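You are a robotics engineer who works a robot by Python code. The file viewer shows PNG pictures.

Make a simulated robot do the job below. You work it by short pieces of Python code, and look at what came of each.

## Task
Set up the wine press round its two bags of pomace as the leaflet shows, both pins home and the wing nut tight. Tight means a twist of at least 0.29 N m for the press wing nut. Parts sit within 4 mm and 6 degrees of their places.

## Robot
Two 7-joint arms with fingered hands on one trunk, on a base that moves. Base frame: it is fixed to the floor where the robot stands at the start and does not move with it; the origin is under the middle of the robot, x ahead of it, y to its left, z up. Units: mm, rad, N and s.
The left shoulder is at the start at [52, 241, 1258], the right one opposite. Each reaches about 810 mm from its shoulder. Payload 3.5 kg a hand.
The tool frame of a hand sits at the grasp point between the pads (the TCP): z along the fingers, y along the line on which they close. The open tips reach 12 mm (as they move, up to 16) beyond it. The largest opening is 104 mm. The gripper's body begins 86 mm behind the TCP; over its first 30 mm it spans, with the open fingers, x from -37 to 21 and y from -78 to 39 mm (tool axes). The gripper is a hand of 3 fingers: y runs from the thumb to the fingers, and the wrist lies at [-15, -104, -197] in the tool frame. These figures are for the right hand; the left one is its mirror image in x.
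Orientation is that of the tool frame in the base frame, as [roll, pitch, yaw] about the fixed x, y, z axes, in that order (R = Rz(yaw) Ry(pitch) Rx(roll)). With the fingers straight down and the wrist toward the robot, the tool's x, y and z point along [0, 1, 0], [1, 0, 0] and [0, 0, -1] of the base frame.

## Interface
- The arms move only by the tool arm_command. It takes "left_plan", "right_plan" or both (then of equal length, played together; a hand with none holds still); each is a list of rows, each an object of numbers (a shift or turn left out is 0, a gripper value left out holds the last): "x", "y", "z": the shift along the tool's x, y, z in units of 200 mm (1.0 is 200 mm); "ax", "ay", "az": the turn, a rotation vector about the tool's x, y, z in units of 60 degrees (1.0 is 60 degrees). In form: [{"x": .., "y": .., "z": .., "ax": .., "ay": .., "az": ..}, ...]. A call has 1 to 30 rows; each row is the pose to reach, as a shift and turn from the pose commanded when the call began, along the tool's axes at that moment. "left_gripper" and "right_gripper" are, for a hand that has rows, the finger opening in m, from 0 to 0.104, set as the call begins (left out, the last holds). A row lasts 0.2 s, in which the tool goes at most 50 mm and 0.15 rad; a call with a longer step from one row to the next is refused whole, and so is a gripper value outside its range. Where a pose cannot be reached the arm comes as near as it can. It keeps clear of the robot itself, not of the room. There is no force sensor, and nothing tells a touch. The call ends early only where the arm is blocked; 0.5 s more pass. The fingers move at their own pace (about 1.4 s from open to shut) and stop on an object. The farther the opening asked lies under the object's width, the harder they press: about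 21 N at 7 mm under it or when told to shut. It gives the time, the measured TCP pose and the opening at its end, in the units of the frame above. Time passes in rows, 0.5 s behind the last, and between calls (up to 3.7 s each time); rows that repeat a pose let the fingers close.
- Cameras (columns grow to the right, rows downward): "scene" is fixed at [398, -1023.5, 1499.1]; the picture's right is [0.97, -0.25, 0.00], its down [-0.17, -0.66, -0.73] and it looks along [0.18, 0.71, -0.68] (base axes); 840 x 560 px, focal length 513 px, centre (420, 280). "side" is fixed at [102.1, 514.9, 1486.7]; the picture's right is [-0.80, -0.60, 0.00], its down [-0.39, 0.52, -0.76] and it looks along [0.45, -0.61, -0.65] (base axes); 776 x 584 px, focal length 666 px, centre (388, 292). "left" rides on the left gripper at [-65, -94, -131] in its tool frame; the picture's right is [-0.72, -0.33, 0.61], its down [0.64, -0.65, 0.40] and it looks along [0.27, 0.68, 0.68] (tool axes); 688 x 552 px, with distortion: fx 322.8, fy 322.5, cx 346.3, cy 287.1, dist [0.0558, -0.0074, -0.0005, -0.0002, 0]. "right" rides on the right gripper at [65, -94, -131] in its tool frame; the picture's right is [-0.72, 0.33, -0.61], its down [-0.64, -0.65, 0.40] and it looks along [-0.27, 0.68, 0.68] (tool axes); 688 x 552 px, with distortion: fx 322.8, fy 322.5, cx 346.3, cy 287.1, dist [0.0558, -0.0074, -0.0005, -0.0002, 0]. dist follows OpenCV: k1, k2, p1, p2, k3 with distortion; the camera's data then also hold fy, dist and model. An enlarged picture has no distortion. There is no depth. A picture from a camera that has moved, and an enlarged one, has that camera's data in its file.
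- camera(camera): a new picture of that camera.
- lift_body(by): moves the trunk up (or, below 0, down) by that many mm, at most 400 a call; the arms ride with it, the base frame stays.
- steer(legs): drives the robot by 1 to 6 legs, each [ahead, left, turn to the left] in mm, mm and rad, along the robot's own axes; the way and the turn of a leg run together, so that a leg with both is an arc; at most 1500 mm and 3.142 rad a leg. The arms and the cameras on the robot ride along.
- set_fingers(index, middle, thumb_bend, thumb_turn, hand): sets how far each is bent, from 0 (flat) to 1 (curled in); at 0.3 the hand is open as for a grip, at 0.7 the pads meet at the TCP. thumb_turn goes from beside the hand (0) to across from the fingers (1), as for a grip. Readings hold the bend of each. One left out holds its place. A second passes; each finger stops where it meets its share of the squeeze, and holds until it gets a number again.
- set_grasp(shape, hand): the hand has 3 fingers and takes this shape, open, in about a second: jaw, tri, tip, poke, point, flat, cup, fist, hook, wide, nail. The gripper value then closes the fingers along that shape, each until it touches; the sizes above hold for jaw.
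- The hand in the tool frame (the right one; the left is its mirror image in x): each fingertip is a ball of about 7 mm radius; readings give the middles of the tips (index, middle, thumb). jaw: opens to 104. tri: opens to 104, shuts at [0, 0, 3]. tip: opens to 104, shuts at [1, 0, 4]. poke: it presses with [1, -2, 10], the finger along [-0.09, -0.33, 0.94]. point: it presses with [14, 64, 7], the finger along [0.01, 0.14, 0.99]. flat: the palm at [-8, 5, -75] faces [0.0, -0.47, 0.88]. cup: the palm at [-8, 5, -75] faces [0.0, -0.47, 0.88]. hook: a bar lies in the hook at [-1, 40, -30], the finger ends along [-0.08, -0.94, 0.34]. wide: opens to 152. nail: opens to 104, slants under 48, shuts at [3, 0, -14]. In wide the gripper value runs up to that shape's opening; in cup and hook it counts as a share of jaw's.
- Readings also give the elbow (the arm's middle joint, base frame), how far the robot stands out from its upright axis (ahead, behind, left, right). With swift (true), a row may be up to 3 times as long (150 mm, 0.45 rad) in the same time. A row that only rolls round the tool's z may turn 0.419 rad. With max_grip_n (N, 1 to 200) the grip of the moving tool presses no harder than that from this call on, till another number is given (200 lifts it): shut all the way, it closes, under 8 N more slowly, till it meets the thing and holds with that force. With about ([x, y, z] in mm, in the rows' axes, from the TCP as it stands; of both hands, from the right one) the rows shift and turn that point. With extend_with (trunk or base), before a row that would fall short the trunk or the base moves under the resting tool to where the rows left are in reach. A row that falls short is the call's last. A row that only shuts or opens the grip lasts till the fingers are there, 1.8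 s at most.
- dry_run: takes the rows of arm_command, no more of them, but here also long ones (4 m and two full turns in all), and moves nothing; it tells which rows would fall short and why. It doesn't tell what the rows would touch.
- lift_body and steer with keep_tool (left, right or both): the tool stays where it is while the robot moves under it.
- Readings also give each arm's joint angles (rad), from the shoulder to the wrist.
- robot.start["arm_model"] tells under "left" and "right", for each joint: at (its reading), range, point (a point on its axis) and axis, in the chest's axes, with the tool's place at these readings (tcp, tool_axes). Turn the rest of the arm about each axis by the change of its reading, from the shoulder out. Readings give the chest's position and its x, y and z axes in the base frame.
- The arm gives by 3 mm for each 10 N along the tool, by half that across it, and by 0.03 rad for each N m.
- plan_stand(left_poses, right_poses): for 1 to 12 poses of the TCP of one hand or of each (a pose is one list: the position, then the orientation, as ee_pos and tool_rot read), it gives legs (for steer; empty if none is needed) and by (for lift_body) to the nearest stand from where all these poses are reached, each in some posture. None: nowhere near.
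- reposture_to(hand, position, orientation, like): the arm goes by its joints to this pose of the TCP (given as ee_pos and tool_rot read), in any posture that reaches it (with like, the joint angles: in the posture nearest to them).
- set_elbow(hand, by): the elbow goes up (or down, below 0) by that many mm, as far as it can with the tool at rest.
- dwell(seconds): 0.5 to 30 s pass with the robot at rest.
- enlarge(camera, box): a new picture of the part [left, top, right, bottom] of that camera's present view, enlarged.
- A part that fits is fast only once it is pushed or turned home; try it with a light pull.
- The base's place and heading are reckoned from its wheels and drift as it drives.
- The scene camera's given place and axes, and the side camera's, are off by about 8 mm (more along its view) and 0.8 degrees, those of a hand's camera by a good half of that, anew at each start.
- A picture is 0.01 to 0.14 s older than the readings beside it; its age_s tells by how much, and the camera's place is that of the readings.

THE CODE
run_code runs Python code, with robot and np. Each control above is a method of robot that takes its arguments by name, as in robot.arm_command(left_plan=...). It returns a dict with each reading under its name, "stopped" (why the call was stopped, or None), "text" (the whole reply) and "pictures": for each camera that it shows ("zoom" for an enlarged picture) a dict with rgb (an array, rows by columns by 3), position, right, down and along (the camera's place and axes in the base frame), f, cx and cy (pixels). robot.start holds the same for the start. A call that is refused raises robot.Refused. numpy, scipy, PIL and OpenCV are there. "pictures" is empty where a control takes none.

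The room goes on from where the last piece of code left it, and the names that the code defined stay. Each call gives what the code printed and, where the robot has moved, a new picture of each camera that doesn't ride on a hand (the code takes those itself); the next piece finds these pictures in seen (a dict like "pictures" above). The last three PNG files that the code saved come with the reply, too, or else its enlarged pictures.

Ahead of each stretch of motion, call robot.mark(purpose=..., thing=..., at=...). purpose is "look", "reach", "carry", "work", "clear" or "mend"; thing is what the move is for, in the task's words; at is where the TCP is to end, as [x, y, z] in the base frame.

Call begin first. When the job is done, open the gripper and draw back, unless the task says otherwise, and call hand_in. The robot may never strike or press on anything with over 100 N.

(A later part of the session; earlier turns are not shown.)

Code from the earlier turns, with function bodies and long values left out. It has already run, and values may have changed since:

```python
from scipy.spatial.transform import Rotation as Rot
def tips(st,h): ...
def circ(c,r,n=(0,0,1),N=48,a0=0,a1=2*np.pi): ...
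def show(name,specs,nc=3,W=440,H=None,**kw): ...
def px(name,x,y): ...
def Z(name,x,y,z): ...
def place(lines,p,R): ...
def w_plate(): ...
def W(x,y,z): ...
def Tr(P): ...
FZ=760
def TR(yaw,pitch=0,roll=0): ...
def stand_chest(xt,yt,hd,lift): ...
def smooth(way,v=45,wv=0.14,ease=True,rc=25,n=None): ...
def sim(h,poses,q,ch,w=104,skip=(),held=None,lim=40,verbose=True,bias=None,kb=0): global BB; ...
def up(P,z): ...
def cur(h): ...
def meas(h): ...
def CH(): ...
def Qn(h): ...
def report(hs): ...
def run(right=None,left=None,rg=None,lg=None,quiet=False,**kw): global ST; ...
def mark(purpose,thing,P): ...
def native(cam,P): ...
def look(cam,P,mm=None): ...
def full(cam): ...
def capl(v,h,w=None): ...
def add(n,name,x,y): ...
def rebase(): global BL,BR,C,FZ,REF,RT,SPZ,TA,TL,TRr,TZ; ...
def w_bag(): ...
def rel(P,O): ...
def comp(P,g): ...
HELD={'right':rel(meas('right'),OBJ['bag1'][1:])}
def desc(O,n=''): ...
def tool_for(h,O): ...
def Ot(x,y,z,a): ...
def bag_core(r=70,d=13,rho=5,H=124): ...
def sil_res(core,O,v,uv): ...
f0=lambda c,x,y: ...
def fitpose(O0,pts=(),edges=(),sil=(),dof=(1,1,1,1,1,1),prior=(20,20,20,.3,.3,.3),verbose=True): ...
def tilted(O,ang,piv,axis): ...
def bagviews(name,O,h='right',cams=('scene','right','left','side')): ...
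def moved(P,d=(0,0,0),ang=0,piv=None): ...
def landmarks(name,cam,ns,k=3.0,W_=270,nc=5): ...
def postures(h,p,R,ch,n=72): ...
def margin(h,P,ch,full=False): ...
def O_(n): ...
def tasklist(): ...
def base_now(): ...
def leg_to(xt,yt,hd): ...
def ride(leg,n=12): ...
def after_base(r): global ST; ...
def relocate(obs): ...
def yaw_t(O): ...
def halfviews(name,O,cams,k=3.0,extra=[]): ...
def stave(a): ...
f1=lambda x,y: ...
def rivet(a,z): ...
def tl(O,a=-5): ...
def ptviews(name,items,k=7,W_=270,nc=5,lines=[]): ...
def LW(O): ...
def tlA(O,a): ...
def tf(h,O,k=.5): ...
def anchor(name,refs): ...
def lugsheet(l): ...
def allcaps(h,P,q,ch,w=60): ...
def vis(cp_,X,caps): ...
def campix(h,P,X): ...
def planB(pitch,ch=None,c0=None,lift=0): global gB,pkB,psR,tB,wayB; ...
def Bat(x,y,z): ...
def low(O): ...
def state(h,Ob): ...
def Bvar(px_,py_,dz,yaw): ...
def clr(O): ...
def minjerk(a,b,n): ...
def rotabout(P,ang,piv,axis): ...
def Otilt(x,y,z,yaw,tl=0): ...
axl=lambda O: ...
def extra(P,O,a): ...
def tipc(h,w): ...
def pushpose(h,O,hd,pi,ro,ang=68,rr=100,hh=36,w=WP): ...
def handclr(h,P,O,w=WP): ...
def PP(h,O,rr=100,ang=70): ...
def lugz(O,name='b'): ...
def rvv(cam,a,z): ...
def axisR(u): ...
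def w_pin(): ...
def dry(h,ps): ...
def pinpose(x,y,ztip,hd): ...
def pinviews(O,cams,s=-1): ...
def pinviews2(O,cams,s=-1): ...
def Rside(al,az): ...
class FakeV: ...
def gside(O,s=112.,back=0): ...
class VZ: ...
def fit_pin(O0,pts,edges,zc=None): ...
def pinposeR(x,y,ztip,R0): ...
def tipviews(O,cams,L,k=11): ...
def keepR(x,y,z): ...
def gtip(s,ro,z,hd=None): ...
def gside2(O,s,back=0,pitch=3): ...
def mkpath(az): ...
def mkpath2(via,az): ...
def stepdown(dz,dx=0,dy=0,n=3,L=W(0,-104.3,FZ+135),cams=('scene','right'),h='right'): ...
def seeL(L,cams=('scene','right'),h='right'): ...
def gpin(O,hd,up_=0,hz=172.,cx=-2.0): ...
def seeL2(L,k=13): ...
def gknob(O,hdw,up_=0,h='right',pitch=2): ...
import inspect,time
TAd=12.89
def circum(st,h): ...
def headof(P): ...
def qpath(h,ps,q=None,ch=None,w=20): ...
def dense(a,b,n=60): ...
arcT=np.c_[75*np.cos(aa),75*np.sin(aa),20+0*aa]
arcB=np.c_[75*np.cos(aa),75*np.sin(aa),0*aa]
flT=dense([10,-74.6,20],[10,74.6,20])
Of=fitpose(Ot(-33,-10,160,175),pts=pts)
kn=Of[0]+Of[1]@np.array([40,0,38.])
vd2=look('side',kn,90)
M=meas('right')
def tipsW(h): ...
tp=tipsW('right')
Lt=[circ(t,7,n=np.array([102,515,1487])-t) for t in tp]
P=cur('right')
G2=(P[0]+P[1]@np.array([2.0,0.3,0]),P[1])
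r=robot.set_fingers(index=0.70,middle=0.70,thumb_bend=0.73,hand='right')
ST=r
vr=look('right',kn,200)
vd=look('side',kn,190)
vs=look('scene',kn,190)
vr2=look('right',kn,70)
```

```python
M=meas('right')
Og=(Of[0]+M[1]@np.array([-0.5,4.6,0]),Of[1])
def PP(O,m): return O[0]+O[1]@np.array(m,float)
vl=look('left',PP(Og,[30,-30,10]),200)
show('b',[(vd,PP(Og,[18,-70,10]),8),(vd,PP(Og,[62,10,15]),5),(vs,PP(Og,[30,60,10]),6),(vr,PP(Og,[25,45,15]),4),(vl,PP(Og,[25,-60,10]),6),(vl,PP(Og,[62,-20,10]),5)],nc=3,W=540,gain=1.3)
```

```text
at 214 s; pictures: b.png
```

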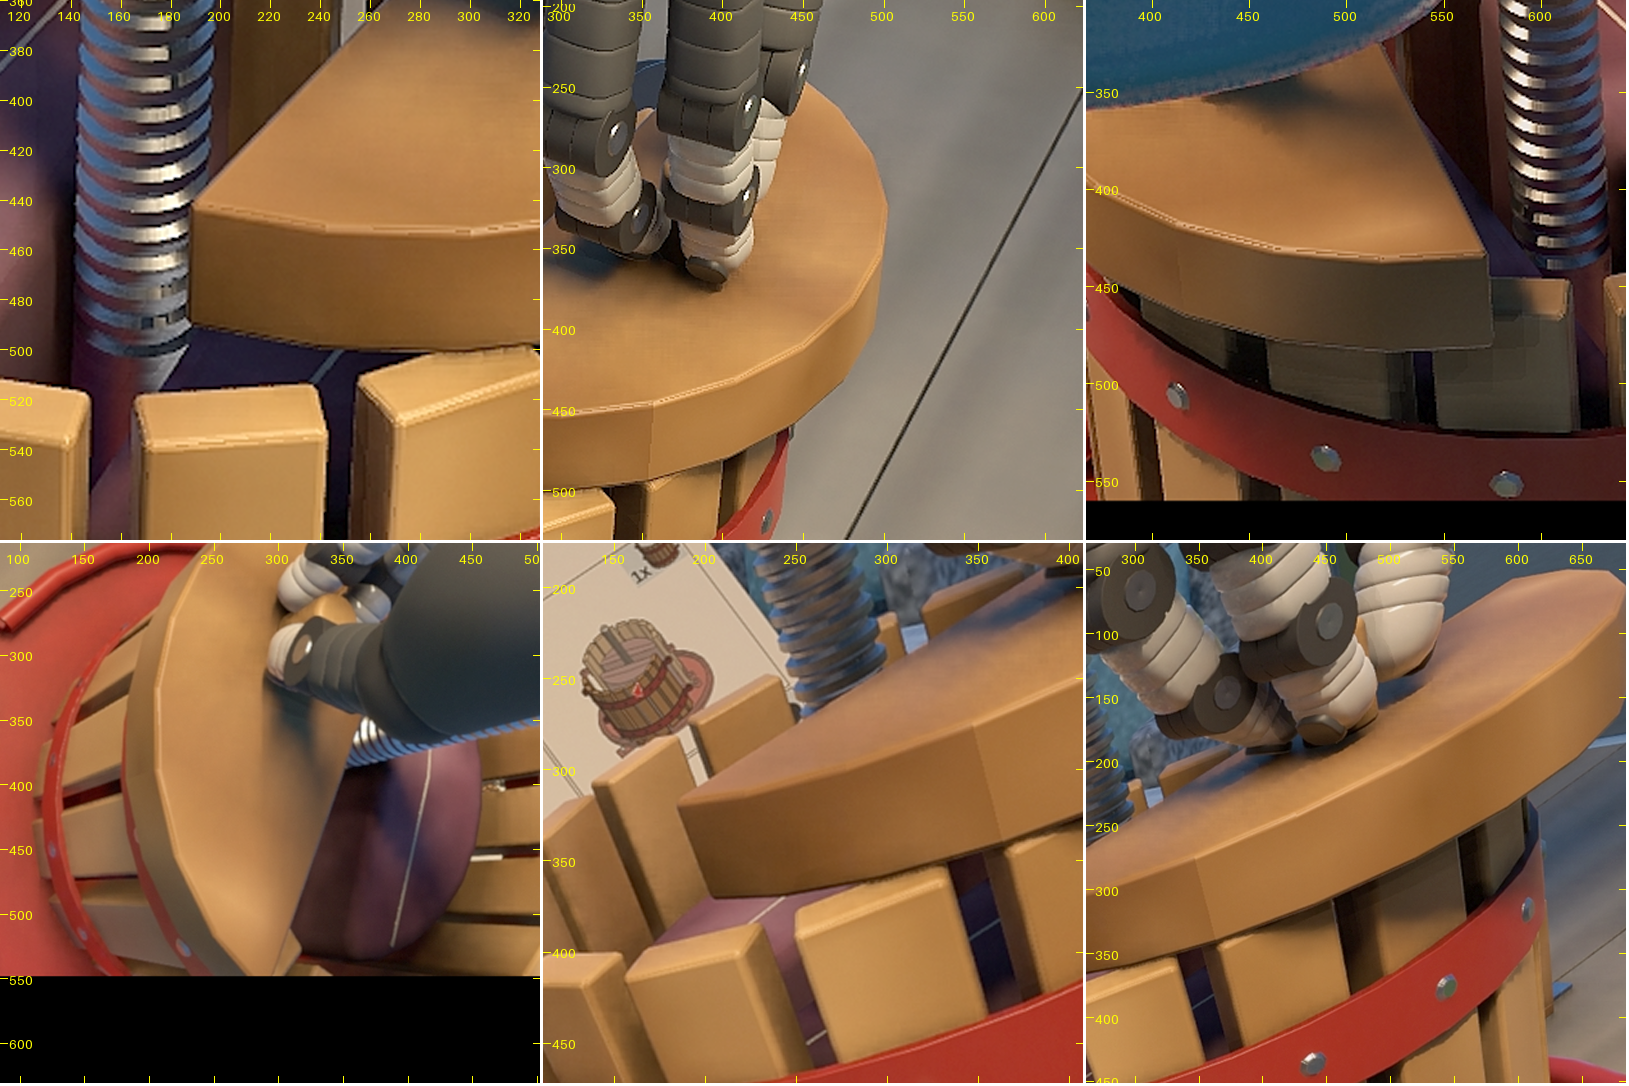

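```python
pts=[([10,-74.3,20],*px('b',192,205)),([10,-74.3,0],*px('b',190,324)),([10,74.3,20],*px('b',1486,254)),([10,74.3,0],*px('b',1492,347)),
     ([10,-74.3,20],*px('b',677,798)),([10,-74.3,0],*px('b',712,895))]
edges=[(flT,*px('b',385,5)),(flT,*px('b',1382,48)),(arcT,*px('b',888,208)),(arcT,*px('b',840,108)),(arcB,*px('b',843,380)),(arcB,*px('b',788,430)),
       (arcB,*px('b',1170,320)),(flT,*px('b',358,725)),(flT,*px('b',275,970)),(arcT,*px('b',1570,571)),(arcB,*px('b',1525,797))]
Of2=fitpose(Og,pts=pts,edges=edges)
g=rel(meas('right'),Of2); print('knob top in tool',(g[0]+g[1]@np.array([40,0,38.])).round(1))
HELD['right']=g
P0=cur('right'); eM=meas('right')[0]-P0[0]
T1=tool_for('right',Ot(-1.8,0,926-FZ,180)); print(Tr(T1[0]),headof(T1))
Tm=tool_for('right',Ot(-22,-9,928-FZ,176))
ps=smooth([P0,up(P0,7),Tm,T1],n=6,rc=6)
T2=tool_for('right',Ot(-1.5,0,885-FZ,180))
out=sim('right',ps+minjerk(T1,T2,3),Qn('right'),CH(),9,held=('plateR',*HELD['right']),skip=())
print([Tr(comp(p,g)[0]).round(1) for p in ps])
mark('carry','half plate',T2)
r=run(right=ps)
print(circum(ST,'right'))
Oh=comp(meas('right'),HELD['right']); kn=Oh[0]+Oh[1]@np.array([30,0,10.]); L=place(w_plate(),*Oh); desc(Oh)
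vr=look('right',kn,230); vd=look('side',kn,190); vs=look('scene',kn,190); vl=look('left',kn,200)
show('a',[(vr,kn,3.2),(vd,kn,4.2),(vs,kn,4.2),(vl,kn,4)],nc=2,W=760,H=640,lines=L,gain=1.3)
```

```text
fit res [ 0.1 -1.1  0.1  0.1 -0.1 -0.4 -0.5  0.4 -0.2 -0.2  0.7  1.2  0.6  0.2 -0.3  0.  -0.6  0.2  1.5  0.7  0.1  0.3 -0.4] sd [0.16 0.19 0.15] [0.12 0.31 0.14]
 tray pos [-30.57 -14.04 920.16] above floor 159.7 yaw 172.41 up axis (deg, tray x,y) [ 1.2  -0.77]
knob top in tool [-1.8  6.3 -3.6]
[-43.57  -6.35 960.48] 91.1694818017321
right rows 9 ikerr 0.1 q_end [ 1.49  0.31 -1.79  1.24  2.03 -0.8  -0.89] margin [1.33 0.71 0.7  0.98 0.82 1.17 2.12] elbow_end(tray) [-194. -314. 1202.] maxdq 0.09
    [(2.3, 'plateR-bag1', 8), (2.4, 'plateR-halfB', 6), (3.3, 'plateR-spindle', 8), (8.7, 'palm-spindle', 8), (15.2, 'plateR-halfA', 8), (16.9, 'idx-halfB', 8), (16.9, 'tip-spindle', 8), (18.2, 'tip-halfB', 8), (19.9, 'mid-spindle', 8)]
[array([-29.9, -12.8, 924.3]), array([-26.3, -11.1, 927. ]), array([-21.4,  -8.8, 927.7]), array([-12. ,  -4.6, 927. ]), array([ -4.9,  -1.4, 926.3]), array([ -1.8,   0. , 926. ])]
t=215.2 right at [ 505.13 -166.32  959.8 ] tray [-45.21  -6.   959.8 ] err [-1.67 -0.02 -0.68] rot [0.18 0.24 0.15] w 5.4 bend [0.63, 0.64, 0.71, 1.0]
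   tips [[5.0, 13.0, 5.2], [-11.8, 12.7, 6.2], [0.1, -5.8, 2.9]] q [ 1.57  0.34 -1.76  1.31  2.03 -0.84 -0.82] elbow(tray) [-190. -320. 1224.]
(array([-3.3,  5.1]), np.float64(11.4))
 tray pos [ -3.56   0.59 925.21] above floor 164.8 yaw -179.85 up axis (deg, tray x,y) [ 0.19 -0.23]
at 215 s; pictures: scene, side, a.png
```

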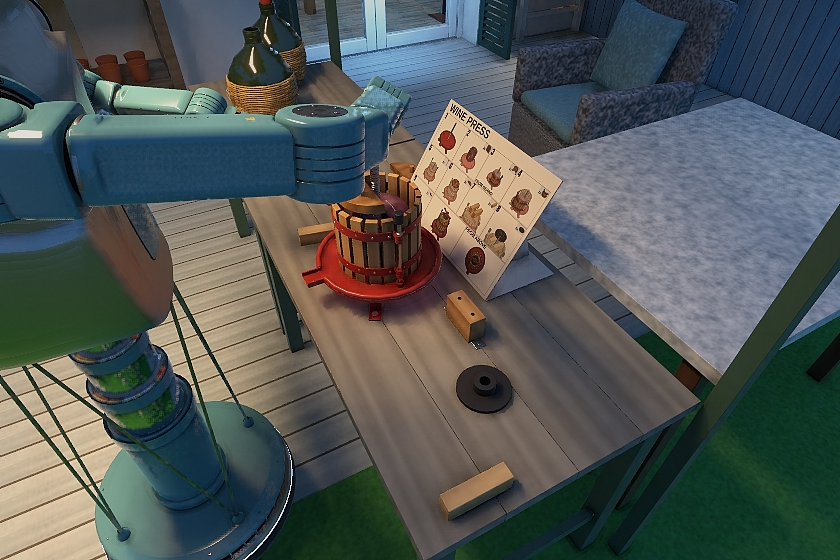

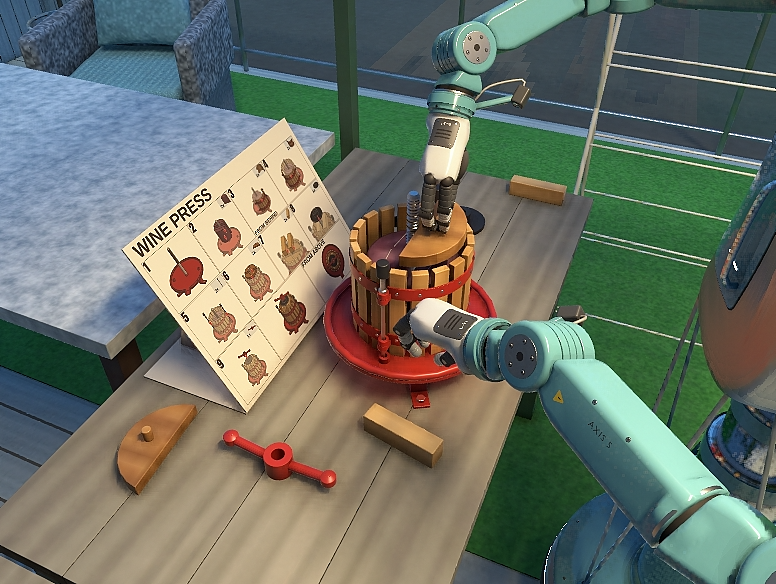

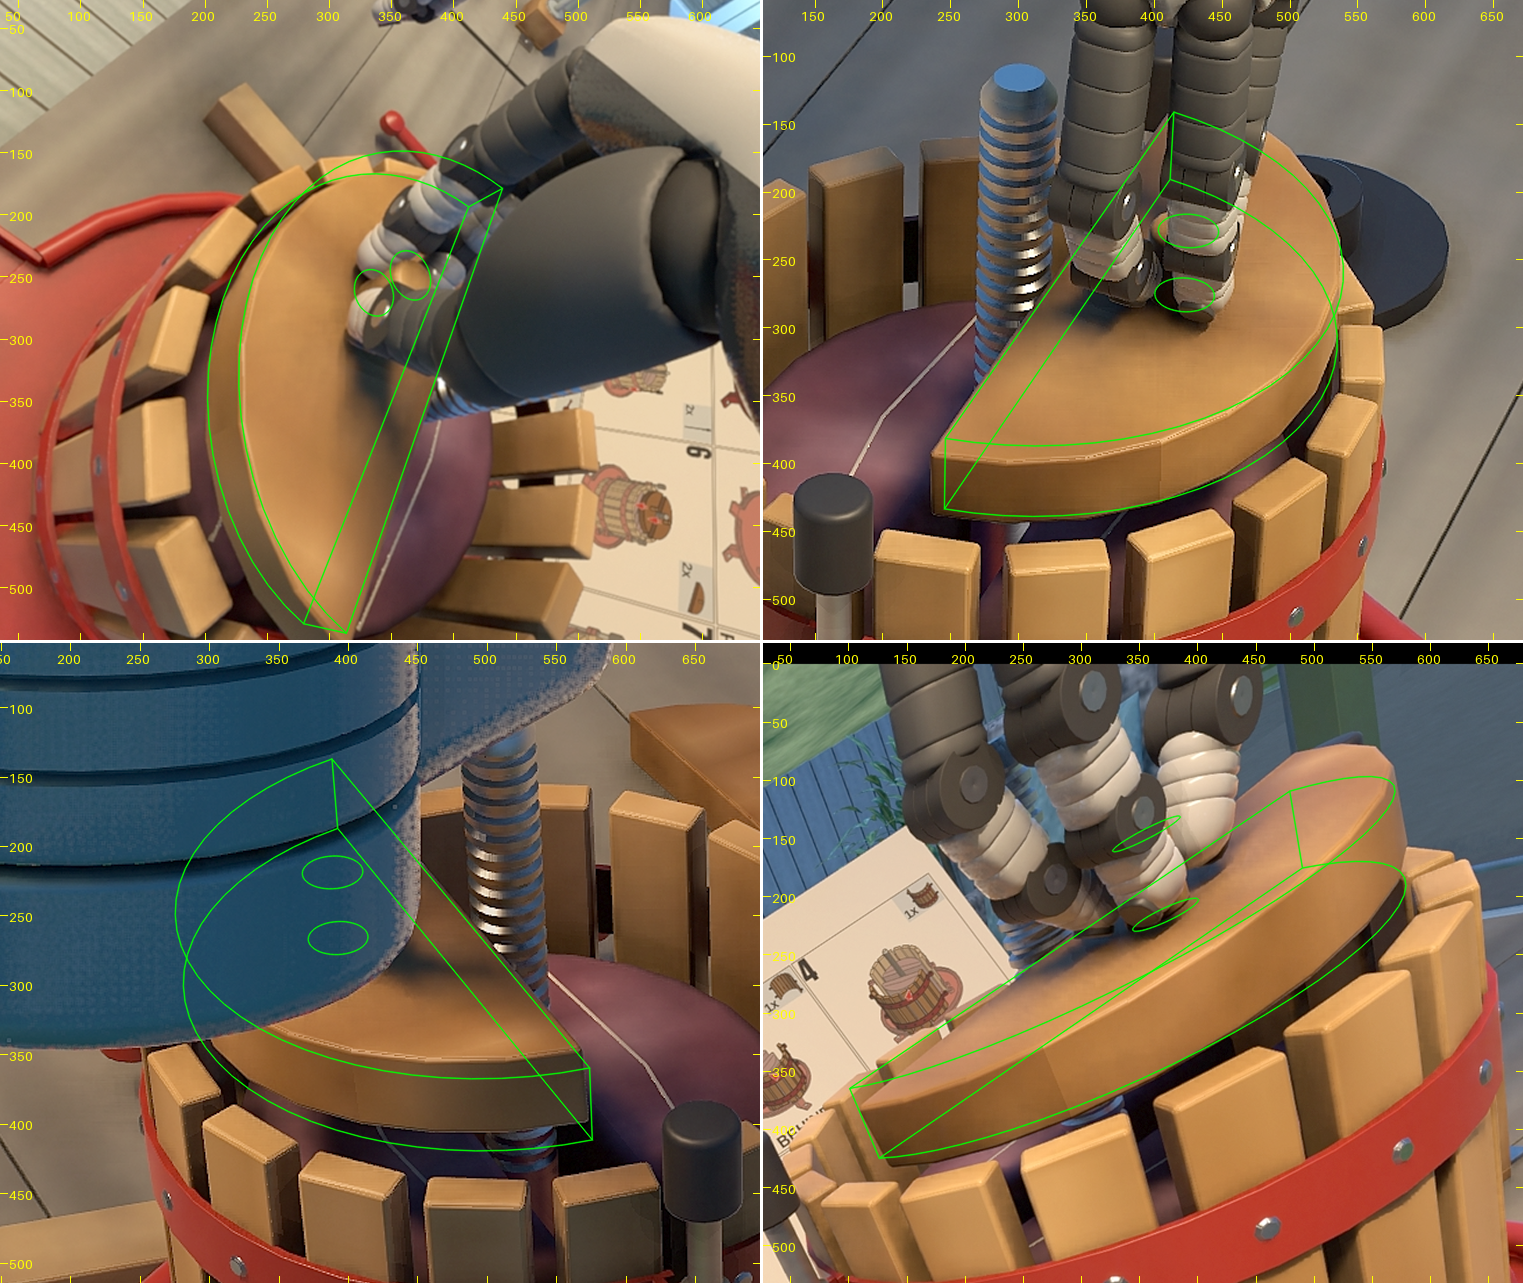

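```python
pts=[([10,-74.3,20],*px('a',932,452)),([10,-74.3,0],*px('a',932,516)),([10,74.3,20],*px('a',581,1048)),([10,74.3,0],*px('a',588,1124)),
     ([10,-74.3,20],*px('a',858,1103)),([10,-74.3,0],*px('a',889,1166))]
edges=[(flT,*px('a',1045,290)),(flT,*px('a',455,893)),(arcT,*px('a',1270,135)),(arcT,*px('a',1338,235)),(arcB,*px('a',1300,425)),(arcB,*px('a',1160,500)),
       (arcB,*px('a',300,1100)),(arcB,*px('a',430,1131)),(flT,*px('a',420,425)),(flT,*px('a',350,620)),(arcB,*px('a',210,420)),(arcT,*px('a',1376,746)),(arcB,*px('a',1402,870)),(arcB,*px('a',1250,1015))]
Of2=fitpose(Oh,pts=pts,edges=edges)
g=rel(meas('right'),Of2); print('knob top in tool',(g[0]+g[1]@np.array([40,0,38.])).round(1))
show('c',[(vr,kn,3.2),(vd,kn,4.2),(vs,kn,4.2),(vl,kn,4)],nc=2,W=760,H=640,lines=place(w_plate(),*Of2),gain=1.3)
```

```text
fit res [-0.2 -0.8  0.8 -0.2 -0.2  0.  -1.   0.2 -0.7  0.3  0.2  0.6  0.4 -1.1 -0.5 -0.5  1.6  0.  -0.5  0.1  0.9  2.   0.4  0.5 -1.1 -0.1] sd [0.21 0.18 0.14] [0.14 0.28 0.17]
 tray pos [ -3.25  -2.65 925.41] above floor 165.0 yaw 177.56 up axis (deg, tray x,y) [1.9  4.28]
knob top in tool [-3.3  7.8 -4.7]
at 215 s; pictures: c.png
```

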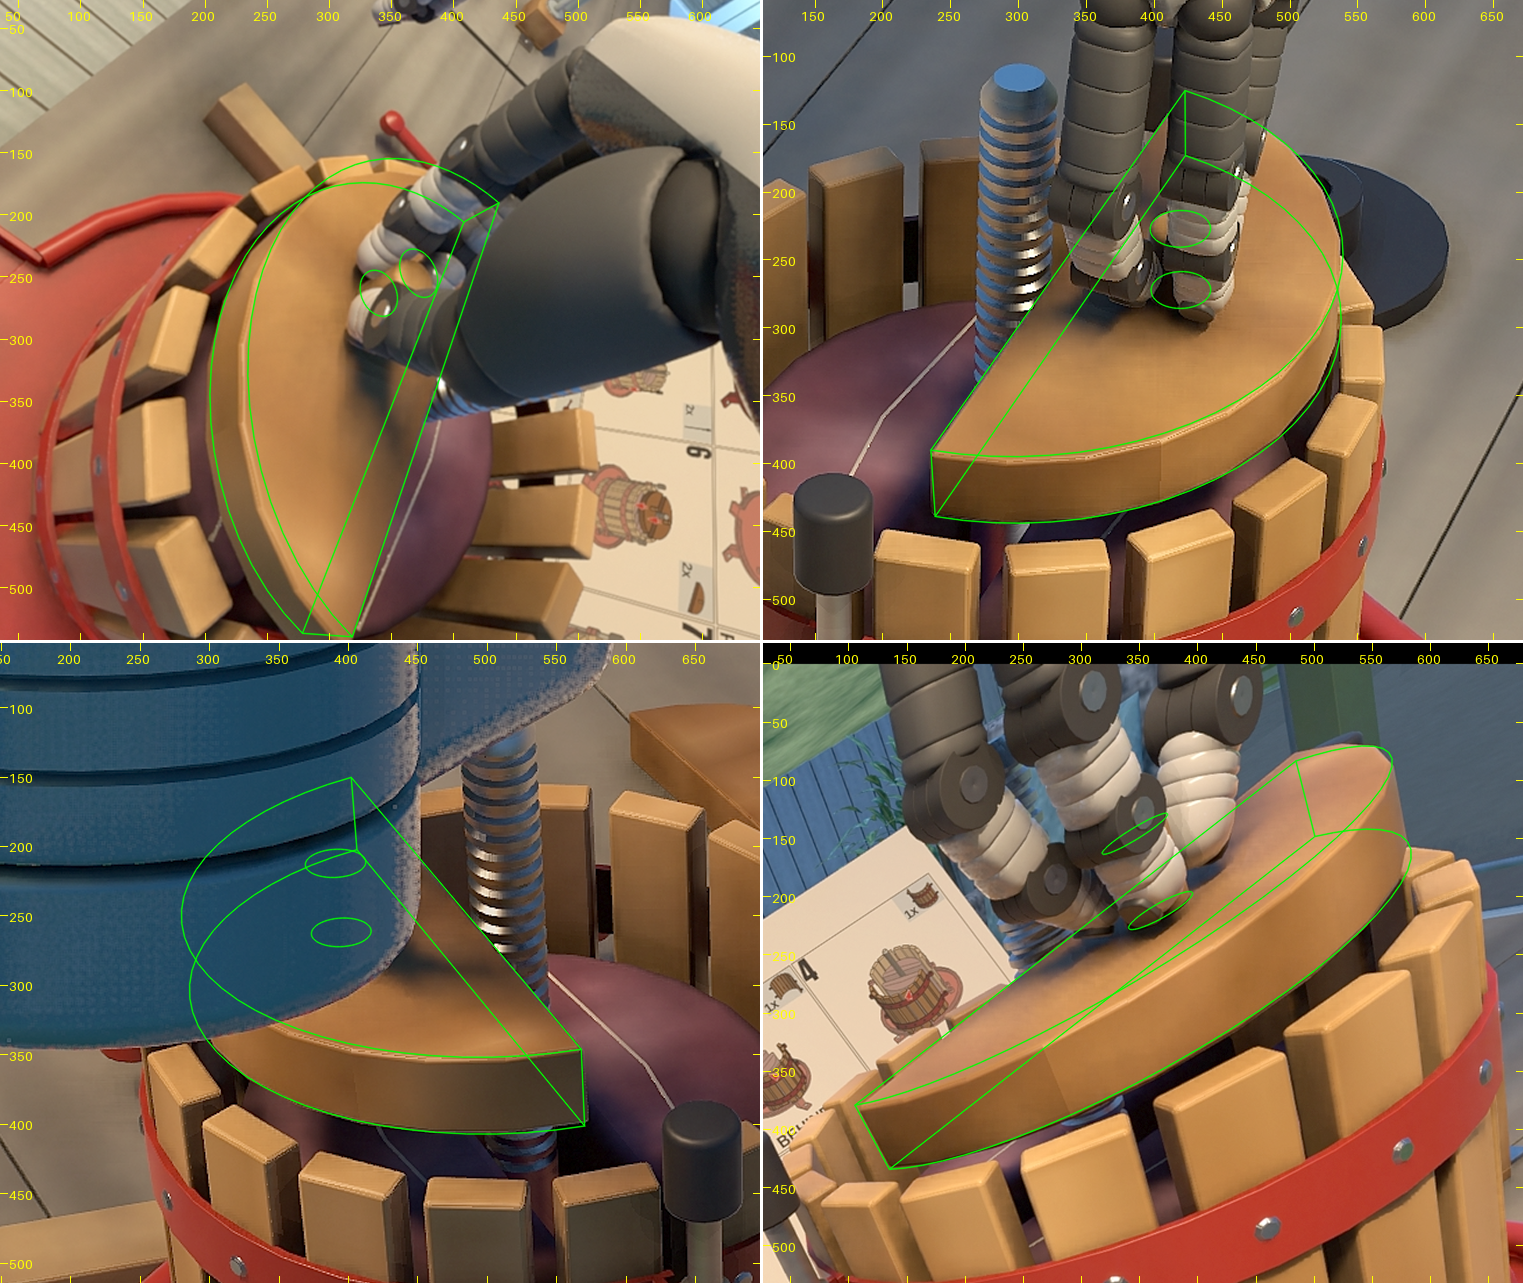

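```python
HELD['right']=g
P0=cur('right'); eM=meas('right')[0]-P0[0]; print(eM)
def cor(P,k=0.7): return (P[0]-k*eM*np.array([1,1,0]),P[1])
T1=cor(tool_for('right',Ot(-1.3,0,923.5-FZ,180)))
T2=cor(tool_for('right',Ot(-1.3,0,887-FZ,180)))
ps=minjerk(P0,T1,2)+minjerk(T1,T2,5)
out=sim('right',ps,Qn('right'),CH(),9,held=('plateR',*HELD['right']),skip=())
r=run(right=ps)
print(circum(ST,'right'))
Oh=comp(meas('right'),HELD['right']); kn=Oh[0]+Oh[1]@np.array([30,0,10.]); L=place(w_plate(),*Oh); desc(Oh)
vr=look('right',kn,230); vd=look('side',kn,190); vs=look('scene',kn,190); vl=look('left',kn,200)
show('a',[(vr,kn,3.2),(vd,kn,4.2),(vs,kn,4.2),(vl,kn,4)],nc=2,W=760,H=640,lines=L,gain=1.3)
```

```text
[-1.67 -0.02 -0.68]
right rows 7 ikerr 0.0 q_end [ 1.44  0.36 -1.72  1.26  2.05 -0.79 -1.01] margin [1.43 0.76 0.83 1.19 0.81 1.18 1.99] elbow_end(tray) [-200. -327. 1188.] maxdq 0.07
    [(2.1, 'plateR-spindle', 0), (3.8, 'plateR-halfB', 2), (4.2, 'plateR-bag1', 6), (10.3, 'palm-spindle', 6), (14.0, 'plateR-halfA', 0), (16.9, 'tip-spindle', 6), (17.6, 'idx-halfB', 6), (18.9, 'tip-halfB', 6), (19.6, 'mid-spindle', 6)]
t=216.8 right at [ 506.63 -167.83  919.8 ] tray [-44.08  -7.8  919.8 ] err [-1.13 -0.18  0.16] rot [-0.01  0.05  0.02] w 5.3 bend [0.63, 0.64, 0.71, 1.0]
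   tips [[5.0, 13.0, 5.2], [-11.8, 12.7, 6.2], [0.1, -5.8, 2.9]] q [ 1.44  0.35 -1.73  1.25  2.05 -0.79 -1.01] elbow(tray) [-200. -326. 1189.]
chest moved [-1.  -1.   2.2]
(array([-3.3,  5.1]), np.float64(11.4))
 tray pos [ -1.33  -0.15 887.12] above floor 126.7 yaw -179.98 up axis (deg, tray x,y) [0.05 0.  ]
at 217 s; pictures: scene, side, a.png
```

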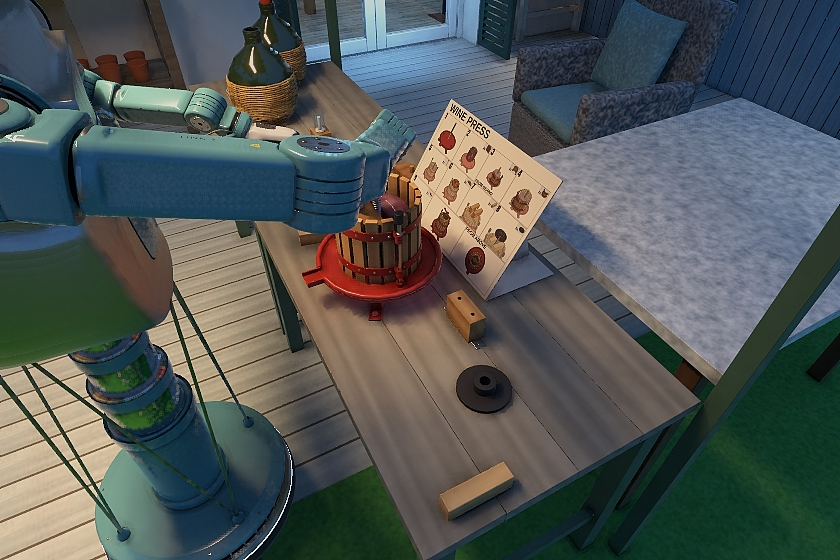

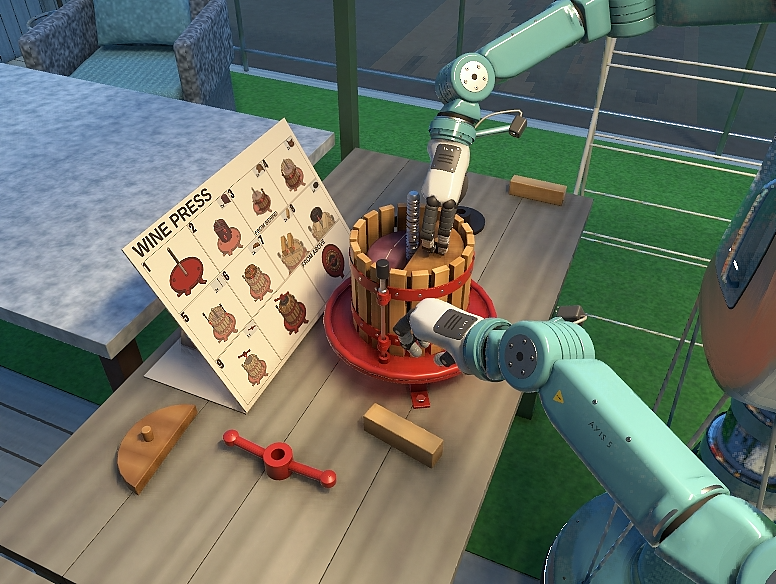

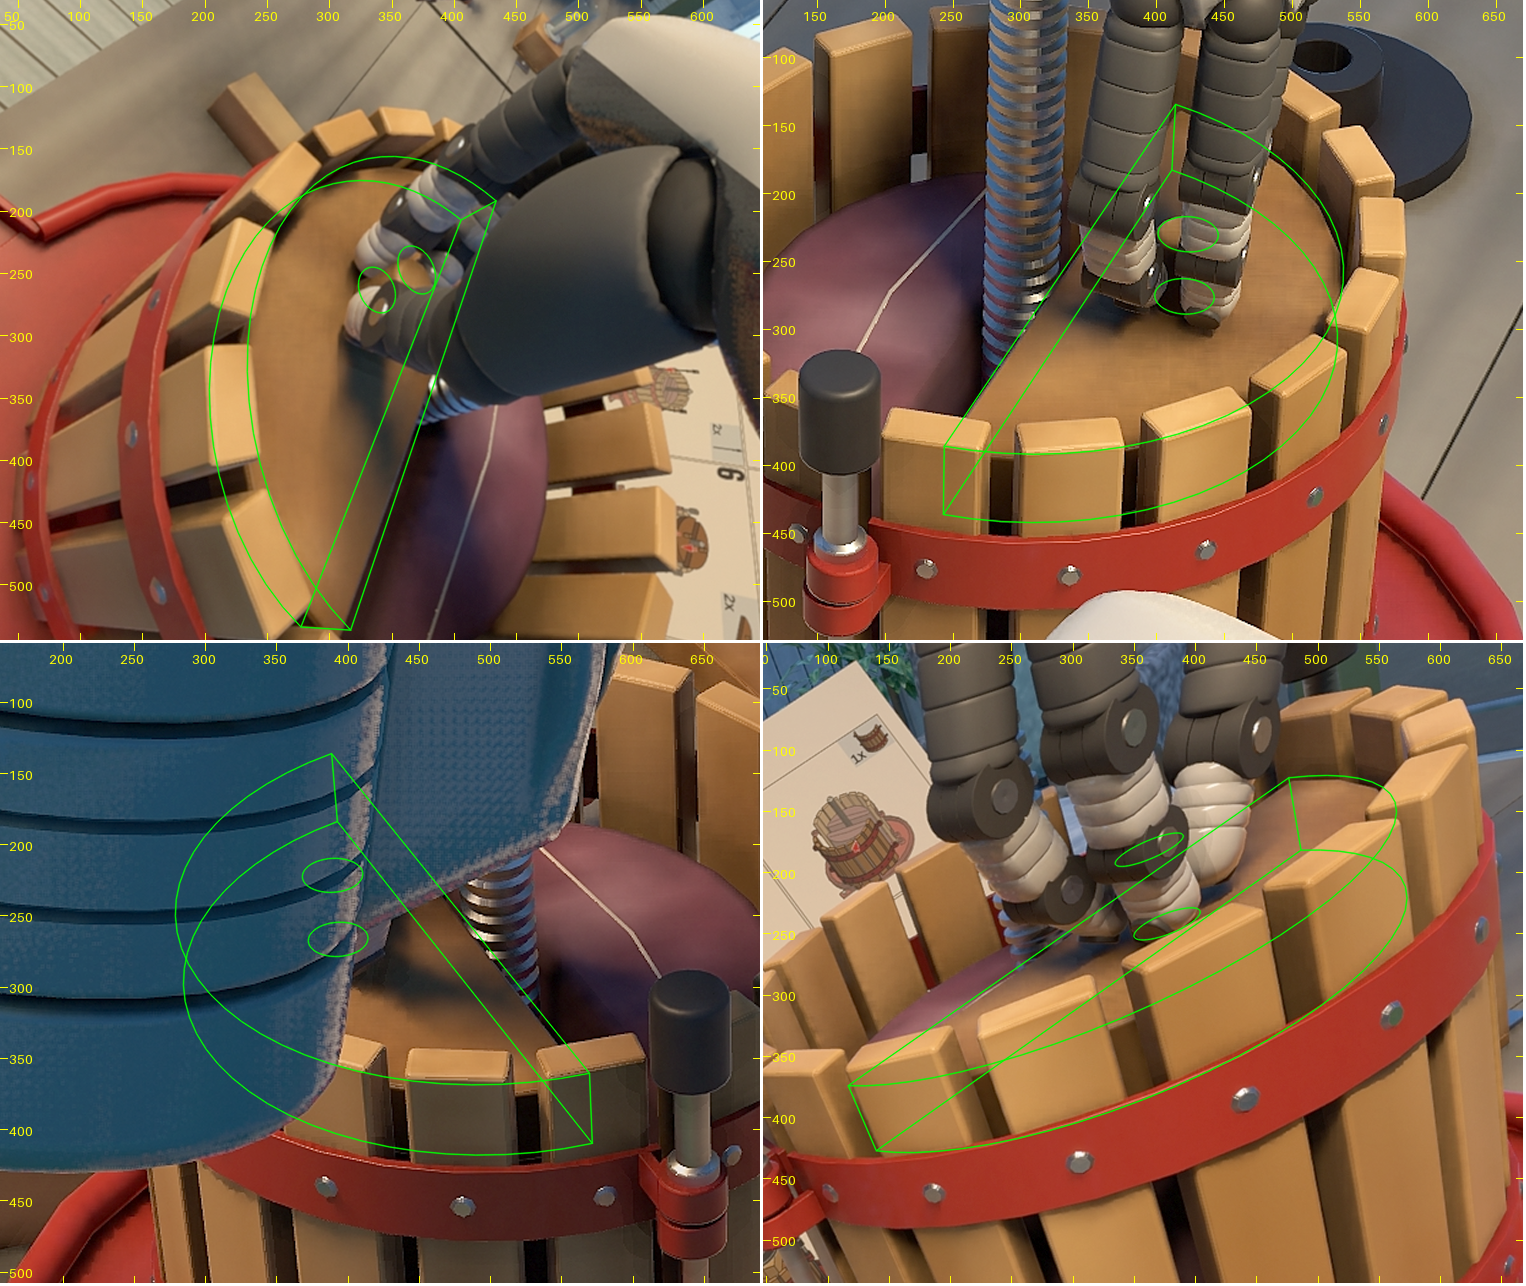

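```python
show('b',[(vd,PP(Oh,[15,-35,20]),8),(vd,PP(Oh,[62,30,20]),7),(vs,PP(Oh,[18,30,20]),7),(vr,PP(Oh,[15,45,20]),5),(vr,PP(Oh,[52,-35,20]),6),(vl,PP(Oh,[50,45,20]),7)],nc=3,W=540,gain=1.5)
```

```text
at 217 s; pictures: b.png
```

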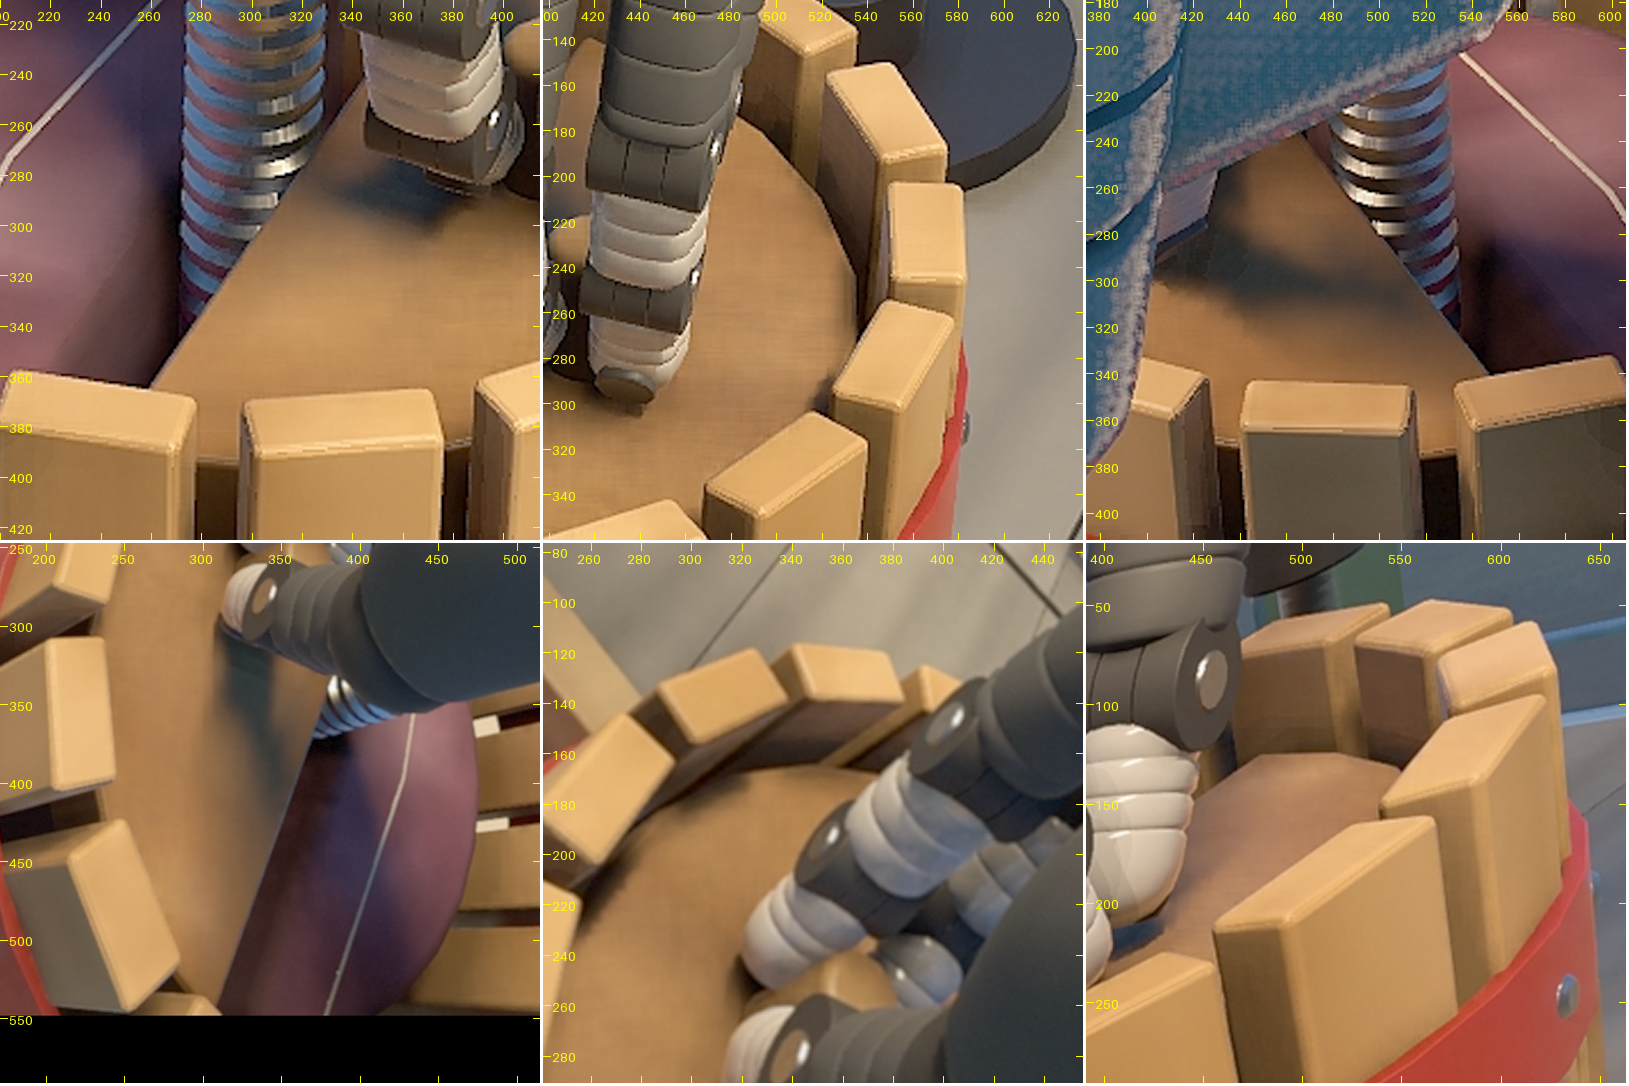

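```python
edges=[(flT,*px('b',152,386)),(flT,*px('b',362,84)),(arcT,*px('b',215,462)),(arcT,*px('b',457,447)),(arcT,*px('b',764,131)),(arcT,*px('b',820,197)),(arcT,*px('b',853,272)),
 (flT,*px('b',1305,133)),(flT,*px('b',1487,374)),(arcT,*px('b',1228,445)),(arcT,*px('b',1438,455)),
 (flT,*px('b',325,680)),(flT,*px('b',218,1003)),(arcT,*px('b',815,764)),(arcT,*px('b',740,770)),(arcT,*px('b',1270,753)),(arcT,*px('b',1340,753)),(flT,*px('b',1205,800))]
Of2=fitpose(Oh,edges=edges)
g=rel(meas('right'),Of2); print('knob top in tool',(g[0]+g[1]@np.array([40,0,38.])).round(1))
print([ (round(float(np.min(b[:,2])),1),round(float(np.max(b[:,2])),1)) for b in map(np.array,w_bag())][:12])
```

```text
fit res [ 0.3  0.3 -0.2 -0.3 -0.1 -0.4 -0.3 -0.4  0.4 -0.3  0.   1.5 -0.2 -0.2  0.1  0.4 -0.   0.1] sd [0.18 0.23 0.16] [0.23 0.51 0.2 ]
 tray pos [ -0.85  -2.54 884.34] above floor 123.9 yaw 179.17 up axis (deg, tray x,y) [0.06 0.62]
knob top in tool [-3.7  6.2 -2.1]
[(0.0, 0.0), (124.0, 124.0), (0.0, 124.0), (0.0, 124.0), (124.8, 124.8)]
at 217 s; pictures: none, as the robot has not moved
```

```python
import itertools
def gblock(O,off,side,roll=0,depth=8.5):
    # off: grip place along the block's x; side: +1 tool y along block +y, -1 along block -y
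    yw=np.degrees(np.arctan2(O[1][1,0],O[1][0,0]))
    R=TR(yw+90*side)
    if roll: R=Rot.from_rotvec(O[1][:,1]*np.radians(roll)).as_matrix()@R
    c=PP(O,[off,0,35-depth])
    return c,R
def gtool(c,R,h,tz=4.0):
    return (c-R@np.array([-1.3 if h=='right' else 1.3,-0.5,tz]),R)
oBR=O_('blockR'); oBL=O_('blockL'); oPL=O_('plateL')
def tasks(hp=-65):
    T={}
    T['pL_g']=('left',gknob(oPL,hp+4+TAd,0,'left')); T['pL_p']=('left',gknob(Ot(1.3,0,124,0),hp+TAd,0,'left')); T['pL_p+']=('left',up(T['pL_p'][1],60))
    T['bR_g-']=('right',gtool(*gblock(oBR,28,-1),'right')); T['bR_g+']=('right',gtool(*gblock(oBR,-28,1),'right'))
    T['bR_p']=('right',gtool(*gblock(Ot(0,29,144,0),-28,1),'right'))
    T['bL_g']=('left',gtool(*gblock(oBL,-28,-1),'left')); T['bL_p']=('left',gtool(*gblock(Ot(0,-29,144,0),-28,-1),'left'))
    T['d_g']=('right',(W(39,-372,722),TR(-20+TAd))); T['d_p']=('right',(W(0,0,1020),TR(20+TAd)))
    T['n_g']=('left',(W(72,299,725),TR(-70+TAd))); T['n_p']=('left',(W(0,0,1025),TR(-50+TAd)))
    return T
T=tasks()
print(list(T))
t0=time.time()
for (xt,yt,hd,lf) in [(-400,170,-18,-100),(-400,150,-15,-100),(-400,100,-10,-100),(-400,100,0,-100),(-400,50,0,-100),(-400,100,0,0),(-400,150,-15,0),(-400,50,10,-100)]:
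    ch=stand_chest(xt,yt,hd,lf)
    print((xt,yt,hd,lf),[round(float(margin(h,P,ch)),2) for h,P in T.values()])
print(time.time()-t0)
```

```text
['pL_g', 'pL_p', 'pL_p+', 'bR_g-', 'bR_g+', 'bR_p', 'bL_g', 'bL_p', 'd_g', 'd_p', 'n_g', 'n_p']
(-400, 170, -18, -100) [-9.0, -9.0, -9.0, -9.0, -9.0, -9.0, -9.0, -9.0, -9.0, -9.0, -9.0, -9.0]
(-400, 150, -15, -100) [-9.0, -9.0, -9.0, -9.0, -9.0, -9.0, -9.0, -9.0, -9.0, -9.0, -9.0, -9.0]
(-400, 100, -10, -100) [-9.0, -9.0, -9.0, -9.0, -9.0, -9.0, -9.0, -9.0, -9.0, -9.0, -9.0, -9.0]
(-400, 100, 0, -100) [-9.0, -9.0, -9.0, -9.0, -9.0, -9.0, -9.0, -9.0, -9.0, -9.0, -9.0, -9.0]
(-400, 50, 0, -100) [-9.0, -9.0, -9.0, -9.0, -9.0, -9.0, -9.0, -9.0, -9.0, -9.0, -9.0, -9.0]
(-400, 100, 0, 0) [-9.0, -9.0, -9.0, -9.0, -9.0, -9.0, -9.0, -9.0, -9.0, -9.0, -9.0, -9.0]
(-400, 150, -15, 0) [-9.0, -9.0, -9.0, -9.0, -9.0, -9.0, -9.0, -9.0, -9.0, -9.0, -9.0, -9.0]
(-400, 50, 10, -100) [-9.0, -9.0, -9.0, -9.0, -9.0, -9.0, -9.0, -9.0, -9.0, -9.0, -9.0, -9.0]
0.0026977062225341797
at 217 s; pictures: none, as the robot has not moved
```

```python
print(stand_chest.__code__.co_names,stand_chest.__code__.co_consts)
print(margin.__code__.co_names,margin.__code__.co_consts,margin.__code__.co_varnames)
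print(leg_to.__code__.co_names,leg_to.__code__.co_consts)
print(CH()); print(stand_chest(-539,-14,1.3,0)); print(stand_chest(-539,-14,np.radians(1.3),0))
print(margin('right',cur('right'),CH()))
print(leg_to(-400,170,-18))
```

```text
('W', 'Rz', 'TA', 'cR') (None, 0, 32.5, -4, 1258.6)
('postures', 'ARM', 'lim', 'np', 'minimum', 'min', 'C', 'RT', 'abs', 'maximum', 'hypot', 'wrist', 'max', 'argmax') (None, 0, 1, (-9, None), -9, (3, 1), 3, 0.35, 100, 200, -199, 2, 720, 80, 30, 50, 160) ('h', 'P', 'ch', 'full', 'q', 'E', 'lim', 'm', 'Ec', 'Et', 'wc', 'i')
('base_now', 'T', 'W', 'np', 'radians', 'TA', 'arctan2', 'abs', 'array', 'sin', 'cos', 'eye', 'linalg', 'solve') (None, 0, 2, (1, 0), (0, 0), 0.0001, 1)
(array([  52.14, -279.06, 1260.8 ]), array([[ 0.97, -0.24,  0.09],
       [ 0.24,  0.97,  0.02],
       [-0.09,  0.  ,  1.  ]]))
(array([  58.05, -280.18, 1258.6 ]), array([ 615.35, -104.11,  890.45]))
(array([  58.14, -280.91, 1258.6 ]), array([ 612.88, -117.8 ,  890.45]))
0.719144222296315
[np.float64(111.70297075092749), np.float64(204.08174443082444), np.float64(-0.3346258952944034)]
at 217 s; pictures: none, as the robot has not moved
```

```python
cR=Rot.from_euler('y',0.089).as_matrix()
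print(stand_chest(-539,-14,1.3,0))
t0=time.time()
print(list(T))
for (xt,yt,hd,lf) in [(-400,170,-18,-100),(-400,150,-15,-100),(-400,100,-10,-100),(-400,100,0,-100),(-400,50,0,-100),(-400,100,0,0),(-400,150,-15,0),(-400,50,10,-100),(-400,50,-10,-100),(-400,0,0,-100),(-430,100,-10,-50)]:
    ch=stand_chest(xt,yt,hd,lf)
    print((xt,yt,hd,lf),[round(float(margin(h,P,ch)),2) for h,P in T.values()])
print(time.time()-t0)
```

```text
(array([  58.05, -280.18, 1258.6 ]), array([[ 0.97, -0.25,  0.09],
       [ 0.24,  0.97,  0.02],
       [-0.09,  0.  ,  1.  ]]))
['pL_g', 'pL_p', 'pL_p+', 'bR_g-', 'bR_g+', 'bR_p', 'bL_g', 'bL_p', 'd_g', 'd_p', 'n_g', 'n_p']
(-400, 170, -18, -100) [0.54, 0.66, 0.53, 0.51, -9.0, 0.59, 0.36, 0.62, 0.85, 0.37, 0.7, 0.31]
(-400, 150, -15, -100) [0.41, 0.65, 0.53, 0.71, -9.0, 0.6, 0.37, 0.62, 0.99, 0.36, 0.75, 0.32]
(-400, 100, -10, -100) [-9.0, 0.61, 0.55, 0.68, -9.0, 0.61, 0.41, 0.62, 0.94, 0.3, 0.86, 0.31]
(-400, 100, 0, -100) [-9.0, 0.59, 0.53, 0.69, -9.0, 0.42, 0.54, 0.49, 0.8, 0.17, 1.0, 0.35]
(-400, 50, 0, -100) [-9.0, 0.68, 0.58, 0.61, 0.43, 0.48, 0.53, 0.62, 0.69, 0.2, 0.96, 0.38]
(-400, 100, 0, 0) [-9.0, 0.62, 0.62, 0.8, -9.0, 0.52, 0.87, 0.54, 1.02, 0.15, 0.75, 0.55]
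(-400, 150, -15, 0) [-9.0, 0.77, 0.69, 0.04, -9.0, 0.77, 0.71, 0.69, 0.56, 0.36, 1.07, 0.5]
(-400, 50, 10, -100) [-9.0, 0.52, 0.48, 0.56, 0.51, 0.3, 0.69, 0.45, 0.59, 0.09, 0.85, 0.4]
(-400, 50, -10, -100) [-9.0, 0.49, 0.48, 0.6, 0.18, 0.62, 0.4, 0.48, 0.84, 0.25, 0.92, 0.33]
(-400, 0, 0, -100) [-9.0, 0.59, 0.58, 0.54, 0.62, 0.57, 0.55, 0.55, 0.61, 0.18, 0.93, 0.37]
(-430, 100, -10, -50) [-9.0, 0.77, 0.67, 0.7, -9.0, 0.69, 0.65, 0.7, 0.93, 0.42, 1.01, 0.47]
0.16601252555847168
at 217 s; pictures: none, as the robot has not moved
```

```python
res=[]
for xt,yt,hd,lf in itertools.product([-400,-420],[130,160,190,220],[-10,-15,-20,-25,-30],[0,-40,-70,-100]):
    ch=stand_chest(xt,yt,hd,lf)
    pl=max((min(margin(*tasks(hp)[k],ch) for k in ['pL_g','pL_p','pL_p+']),hp) for hp in [-55,-70,-85])
    if pl[0]<0.2: continue
    m=[margin(*T[k],ch) for k in ['bR_g-','bR_p','bL_g','bL_p','d_g']]
    dp=max((margin('right',(W(0,0,1020),TR(a+TAd)),ch),a) for a in [20,40,60,80])
    npp=max((margin('left',(W(0,0,1025),TR(a+TAd)),ch),a) for a in [-50,-70,-90,-110])
    res.append((round(min([pl[0]]+m+[dp[0],npp[0]]),2),xt,yt,hd,lf,np.round(pl,2),np.round(m,2),np.round(dp,2),np.round(npp,2)))
res.sort(key=lambda a:-a[0])
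for a in res[:14]: print(a)
```

```text
(np.float64(0.47), -400, 160, -15, -70, array([  0.47, -55.  ]), array([0.53, 0.64, 0.47, 0.62, 0.85]), array([ 0.52, 60.  ]), array([  0.53, -90.  ]))
(np.float64(0.43), -400, 160, -10, -100, array([  0.43, -55.  ]), array([0.77, 0.58, 0.45, 0.52, 1.05]), array([ 0.48, 60.  ]), array([  0.43, -90.  ]))
(np.float64(0.42), -400, 130, -15, -70, array([  0.42, -55.  ]), array([0.69, 0.64, 0.45, 0.63, 0.95]), array([ 0.53, 60.  ]), array([  0.53, -90.  ]))
(np.float64(0.42), -400, 190, -15, -100, array([  0.49, -55.  ]), array([0.46, 0.56, 0.42, 0.53, 0.84]), array([ 0.46, 60.  ]), array([  0.43, -90.  ]))
(np.float64(0.41), -420, 160, -15, -100, array([  0.41, -55.  ]), array([0.53, 0.57, 0.44, 0.59, 0.86]), array([ 0.47, 60.  ]), array([  0.45, -90.  ]))
(np.float64(0.4), -400, 130, -20, -70, array([  0.45, -55.  ]), array([0.55, 0.64, 0.4 , 0.54, 0.84]), array([ 0.53, 60.  ]), array([  0.52, -90.  ]))
(np.float64(0.4), -400, 190, -10, -100, array([  0.46, -55.  ]), array([0.6 , 0.58, 0.49, 0.43, 0.94]), array([ 0.46, 60.  ]), array([  0.4, -70. ]))
(np.float64(0.39), -400, 130, -10, -100, array([  0.39, -55.  ]), array([0.73, 0.59, 0.42, 0.6 , 1.02]), array([ 0.48, 60.  ]), array([  0.43, -90.  ]))
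(np.float64(0.39), -400, 130, -20, -40, array([  0.41, -55.  ]), array([0.39, 0.69, 0.5 , 0.56, 0.72]), array([ 0.59, 60.  ]), array([   0.58, -110.  ]))
(np.float64(0.38), -400, 160, -15, -100, array([  0.49, -55.  ]), array([0.65, 0.59, 0.38, 0.61, 0.96]), array([ 0.48, 60.  ]), array([  0.43, -90.  ]))
(np.float64(0.38), -420, 130, -20, -70, array([  0.38, -55.  ]), array([0.4 , 0.62, 0.45, 0.6 , 0.73]), array([ 0.52, 60.  ]), array([  0.51, -90.  ]))
(np.float64(0.36), -400, 130, -15, -100, array([  0.5, -55. ]), array([0.73, 0.61, 0.36, 0.62, 1.05]), array([ 0.47, 60.  ]), array([  0.44, -90.  ]))
(np.float64(0.36), -420, 130, -15, -100, array([  0.36, -55.  ]), array([0.7 , 0.6 , 0.42, 0.66, 0.96]), array([ 0.48, 60.  ]), array([  0.46, -90.  ]))
(np.float64(0.36), -420, 130, -20, -100, array([  0.51, -55.  ]), array([0.55, 0.56, 0.36, 0.59, 0.84]), array([ 0.46, 60.  ]), array([  0.47, -90.  ]))
at 217 s; pictures: none, as the robot has not moved
```

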